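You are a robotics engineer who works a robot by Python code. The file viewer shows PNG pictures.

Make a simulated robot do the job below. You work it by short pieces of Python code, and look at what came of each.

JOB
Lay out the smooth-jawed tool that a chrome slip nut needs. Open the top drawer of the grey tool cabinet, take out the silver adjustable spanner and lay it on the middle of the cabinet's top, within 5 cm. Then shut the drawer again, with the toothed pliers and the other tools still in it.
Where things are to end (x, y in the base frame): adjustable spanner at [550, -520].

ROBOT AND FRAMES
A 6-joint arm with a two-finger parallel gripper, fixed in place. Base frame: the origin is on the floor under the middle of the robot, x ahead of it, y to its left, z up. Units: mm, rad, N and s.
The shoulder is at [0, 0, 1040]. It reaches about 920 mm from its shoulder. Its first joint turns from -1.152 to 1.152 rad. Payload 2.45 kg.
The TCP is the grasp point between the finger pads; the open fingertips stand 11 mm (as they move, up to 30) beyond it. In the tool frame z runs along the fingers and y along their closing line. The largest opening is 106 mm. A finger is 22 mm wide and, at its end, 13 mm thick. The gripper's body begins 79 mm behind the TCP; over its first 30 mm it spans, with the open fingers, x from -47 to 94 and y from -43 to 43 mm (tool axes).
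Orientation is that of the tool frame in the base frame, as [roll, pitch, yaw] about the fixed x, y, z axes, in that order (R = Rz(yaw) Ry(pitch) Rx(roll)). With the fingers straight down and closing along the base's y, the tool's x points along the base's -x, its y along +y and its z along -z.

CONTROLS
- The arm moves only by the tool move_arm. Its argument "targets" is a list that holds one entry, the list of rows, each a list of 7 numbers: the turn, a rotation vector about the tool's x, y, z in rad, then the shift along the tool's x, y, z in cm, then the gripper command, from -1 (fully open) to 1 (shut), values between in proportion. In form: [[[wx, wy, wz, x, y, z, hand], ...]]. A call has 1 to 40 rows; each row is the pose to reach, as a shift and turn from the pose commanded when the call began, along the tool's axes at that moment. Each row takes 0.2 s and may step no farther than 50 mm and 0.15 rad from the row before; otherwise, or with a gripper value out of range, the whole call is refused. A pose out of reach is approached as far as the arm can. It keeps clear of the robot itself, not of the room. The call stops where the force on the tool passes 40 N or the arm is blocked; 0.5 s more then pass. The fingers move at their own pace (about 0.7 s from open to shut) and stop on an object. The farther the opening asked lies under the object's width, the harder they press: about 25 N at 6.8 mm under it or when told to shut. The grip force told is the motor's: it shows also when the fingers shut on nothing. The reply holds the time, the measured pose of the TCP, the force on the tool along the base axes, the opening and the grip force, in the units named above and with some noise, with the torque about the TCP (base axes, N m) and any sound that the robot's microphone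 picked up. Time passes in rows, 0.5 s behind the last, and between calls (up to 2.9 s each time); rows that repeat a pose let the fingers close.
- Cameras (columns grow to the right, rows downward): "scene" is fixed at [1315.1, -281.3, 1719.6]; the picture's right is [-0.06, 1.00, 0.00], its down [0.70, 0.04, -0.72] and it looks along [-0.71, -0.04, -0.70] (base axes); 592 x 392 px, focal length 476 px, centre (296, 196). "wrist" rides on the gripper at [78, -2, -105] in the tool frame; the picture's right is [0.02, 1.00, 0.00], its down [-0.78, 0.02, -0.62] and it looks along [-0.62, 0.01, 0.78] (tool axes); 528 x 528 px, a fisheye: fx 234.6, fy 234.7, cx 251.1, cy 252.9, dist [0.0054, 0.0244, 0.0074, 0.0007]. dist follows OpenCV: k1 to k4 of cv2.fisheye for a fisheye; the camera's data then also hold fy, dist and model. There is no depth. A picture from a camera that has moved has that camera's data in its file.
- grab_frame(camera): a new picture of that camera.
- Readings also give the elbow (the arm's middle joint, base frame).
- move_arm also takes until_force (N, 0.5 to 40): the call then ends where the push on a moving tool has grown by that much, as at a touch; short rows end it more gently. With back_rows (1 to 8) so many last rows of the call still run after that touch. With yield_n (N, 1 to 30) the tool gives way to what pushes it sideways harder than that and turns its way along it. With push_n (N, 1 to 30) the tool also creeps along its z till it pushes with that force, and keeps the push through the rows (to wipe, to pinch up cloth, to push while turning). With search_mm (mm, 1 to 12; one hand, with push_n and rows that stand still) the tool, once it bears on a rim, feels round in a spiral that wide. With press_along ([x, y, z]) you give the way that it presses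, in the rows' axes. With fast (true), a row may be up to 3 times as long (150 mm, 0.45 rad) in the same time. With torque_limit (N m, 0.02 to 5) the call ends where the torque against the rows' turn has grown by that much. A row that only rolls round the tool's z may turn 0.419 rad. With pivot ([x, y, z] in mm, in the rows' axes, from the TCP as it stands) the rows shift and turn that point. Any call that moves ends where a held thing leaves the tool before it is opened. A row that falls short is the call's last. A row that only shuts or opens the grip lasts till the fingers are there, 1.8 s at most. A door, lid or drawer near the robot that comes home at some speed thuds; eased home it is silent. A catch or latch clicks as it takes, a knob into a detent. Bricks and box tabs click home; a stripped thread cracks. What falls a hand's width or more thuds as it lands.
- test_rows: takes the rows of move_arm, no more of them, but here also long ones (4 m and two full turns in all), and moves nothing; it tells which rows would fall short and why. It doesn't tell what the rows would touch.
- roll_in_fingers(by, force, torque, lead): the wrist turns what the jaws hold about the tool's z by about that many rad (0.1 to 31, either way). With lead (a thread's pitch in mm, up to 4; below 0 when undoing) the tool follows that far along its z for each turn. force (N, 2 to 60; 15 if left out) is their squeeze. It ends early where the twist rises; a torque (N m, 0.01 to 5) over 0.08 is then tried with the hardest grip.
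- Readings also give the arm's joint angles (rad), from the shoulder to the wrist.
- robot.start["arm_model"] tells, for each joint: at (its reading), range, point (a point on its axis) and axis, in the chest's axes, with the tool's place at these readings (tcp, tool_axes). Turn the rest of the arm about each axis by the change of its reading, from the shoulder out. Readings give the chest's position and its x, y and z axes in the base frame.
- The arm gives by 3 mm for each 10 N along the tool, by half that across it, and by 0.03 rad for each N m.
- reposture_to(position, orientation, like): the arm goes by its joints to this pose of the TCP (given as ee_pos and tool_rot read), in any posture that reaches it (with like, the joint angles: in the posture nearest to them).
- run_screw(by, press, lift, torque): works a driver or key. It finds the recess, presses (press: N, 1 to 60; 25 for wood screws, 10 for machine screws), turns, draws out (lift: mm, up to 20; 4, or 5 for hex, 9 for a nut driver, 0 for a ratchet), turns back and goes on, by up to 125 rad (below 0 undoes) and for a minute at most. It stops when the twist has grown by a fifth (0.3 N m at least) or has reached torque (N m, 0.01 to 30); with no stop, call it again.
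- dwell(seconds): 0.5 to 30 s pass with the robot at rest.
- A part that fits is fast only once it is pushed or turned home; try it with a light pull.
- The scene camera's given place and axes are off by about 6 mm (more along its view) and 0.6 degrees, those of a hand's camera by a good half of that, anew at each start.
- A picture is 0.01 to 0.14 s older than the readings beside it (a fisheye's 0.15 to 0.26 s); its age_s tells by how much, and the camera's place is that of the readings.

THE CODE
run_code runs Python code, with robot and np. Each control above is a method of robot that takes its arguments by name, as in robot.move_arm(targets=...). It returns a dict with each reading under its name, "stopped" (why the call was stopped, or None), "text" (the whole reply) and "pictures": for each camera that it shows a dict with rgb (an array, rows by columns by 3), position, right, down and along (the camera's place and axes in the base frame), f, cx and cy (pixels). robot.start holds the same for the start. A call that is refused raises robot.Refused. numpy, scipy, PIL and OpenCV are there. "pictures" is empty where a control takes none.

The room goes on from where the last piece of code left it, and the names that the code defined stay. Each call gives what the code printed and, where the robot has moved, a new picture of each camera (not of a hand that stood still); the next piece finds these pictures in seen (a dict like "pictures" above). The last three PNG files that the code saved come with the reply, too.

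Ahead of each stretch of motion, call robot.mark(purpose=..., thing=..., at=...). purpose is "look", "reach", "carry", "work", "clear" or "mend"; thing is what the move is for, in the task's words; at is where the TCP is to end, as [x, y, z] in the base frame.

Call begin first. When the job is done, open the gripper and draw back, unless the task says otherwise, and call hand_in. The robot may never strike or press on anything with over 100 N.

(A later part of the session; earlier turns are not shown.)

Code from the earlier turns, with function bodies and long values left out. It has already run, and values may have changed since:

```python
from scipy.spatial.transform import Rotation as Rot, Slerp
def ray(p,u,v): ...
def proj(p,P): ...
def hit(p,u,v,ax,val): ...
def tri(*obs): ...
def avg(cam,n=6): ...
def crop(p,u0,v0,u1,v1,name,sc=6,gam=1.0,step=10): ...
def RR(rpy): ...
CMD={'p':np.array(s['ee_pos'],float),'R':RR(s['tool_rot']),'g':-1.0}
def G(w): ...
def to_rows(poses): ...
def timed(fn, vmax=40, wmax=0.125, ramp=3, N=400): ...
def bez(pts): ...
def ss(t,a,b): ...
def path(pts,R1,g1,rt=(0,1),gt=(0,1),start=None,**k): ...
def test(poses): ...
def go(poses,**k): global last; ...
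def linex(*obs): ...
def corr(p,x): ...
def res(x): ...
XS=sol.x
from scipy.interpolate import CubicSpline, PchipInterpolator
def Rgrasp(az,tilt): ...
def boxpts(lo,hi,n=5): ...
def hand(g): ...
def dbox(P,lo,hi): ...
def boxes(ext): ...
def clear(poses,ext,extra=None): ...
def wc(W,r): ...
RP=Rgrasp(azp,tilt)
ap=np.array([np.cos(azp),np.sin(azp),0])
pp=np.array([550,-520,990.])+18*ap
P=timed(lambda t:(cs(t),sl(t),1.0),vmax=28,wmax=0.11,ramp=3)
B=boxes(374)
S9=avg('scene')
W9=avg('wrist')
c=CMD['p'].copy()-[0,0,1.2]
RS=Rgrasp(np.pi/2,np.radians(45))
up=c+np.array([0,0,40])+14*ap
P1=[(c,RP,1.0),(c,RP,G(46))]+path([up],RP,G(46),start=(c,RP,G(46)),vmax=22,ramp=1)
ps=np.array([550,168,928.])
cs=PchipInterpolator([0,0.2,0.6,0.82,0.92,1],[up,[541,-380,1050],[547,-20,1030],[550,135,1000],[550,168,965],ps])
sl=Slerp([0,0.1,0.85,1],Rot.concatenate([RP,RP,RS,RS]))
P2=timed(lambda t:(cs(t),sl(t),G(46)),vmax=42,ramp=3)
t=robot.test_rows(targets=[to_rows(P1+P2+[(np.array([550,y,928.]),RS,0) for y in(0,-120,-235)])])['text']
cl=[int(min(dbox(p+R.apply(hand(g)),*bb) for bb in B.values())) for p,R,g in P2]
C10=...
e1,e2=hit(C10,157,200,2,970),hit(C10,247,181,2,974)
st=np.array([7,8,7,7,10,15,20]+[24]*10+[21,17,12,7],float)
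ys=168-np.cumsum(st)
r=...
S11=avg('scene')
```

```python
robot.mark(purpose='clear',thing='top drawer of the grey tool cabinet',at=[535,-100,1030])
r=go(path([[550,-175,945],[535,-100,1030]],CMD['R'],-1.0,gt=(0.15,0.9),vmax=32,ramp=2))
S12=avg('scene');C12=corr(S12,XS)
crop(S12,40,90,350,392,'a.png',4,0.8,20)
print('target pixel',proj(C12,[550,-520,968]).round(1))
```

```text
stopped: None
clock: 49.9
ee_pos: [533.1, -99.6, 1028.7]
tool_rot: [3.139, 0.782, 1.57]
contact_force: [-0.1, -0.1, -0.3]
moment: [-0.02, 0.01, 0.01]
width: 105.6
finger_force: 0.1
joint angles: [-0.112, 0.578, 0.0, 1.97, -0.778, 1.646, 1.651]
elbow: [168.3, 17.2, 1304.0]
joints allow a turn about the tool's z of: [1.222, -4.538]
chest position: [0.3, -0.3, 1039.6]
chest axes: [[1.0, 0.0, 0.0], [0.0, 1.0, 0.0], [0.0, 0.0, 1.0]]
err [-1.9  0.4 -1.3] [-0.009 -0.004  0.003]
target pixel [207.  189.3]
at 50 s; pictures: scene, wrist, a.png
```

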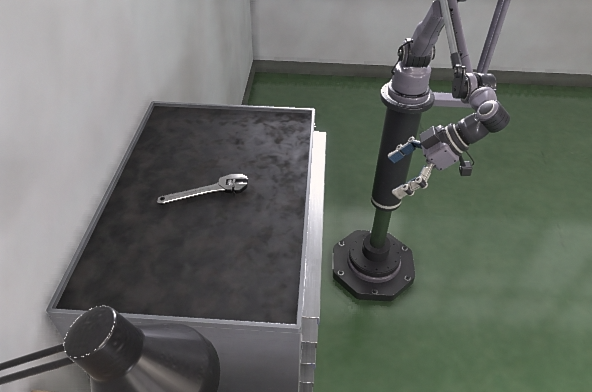

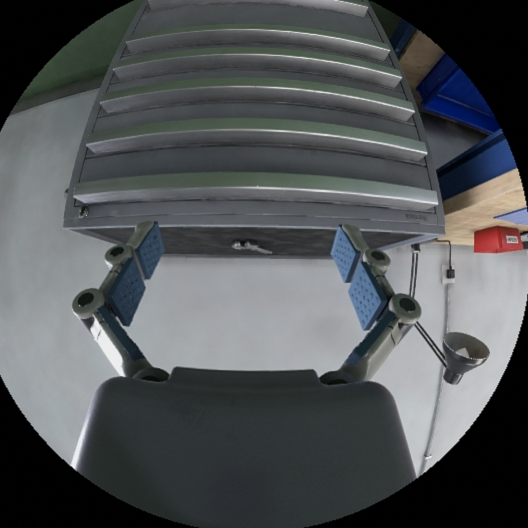

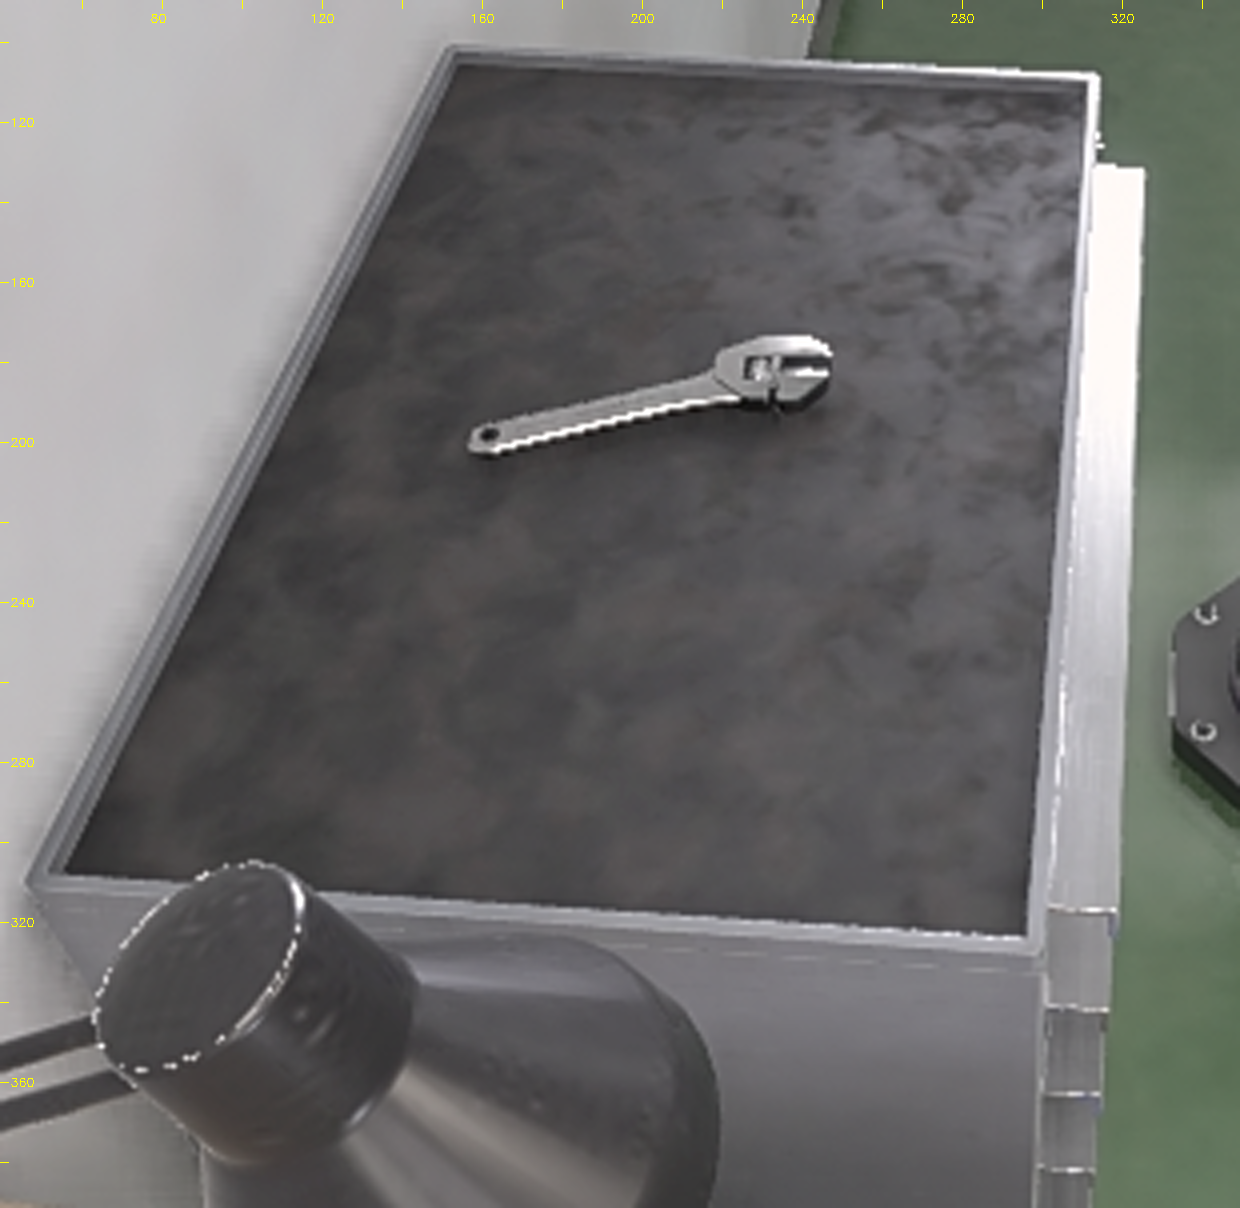

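Request:
hand_in()

```text
Handed in.
```

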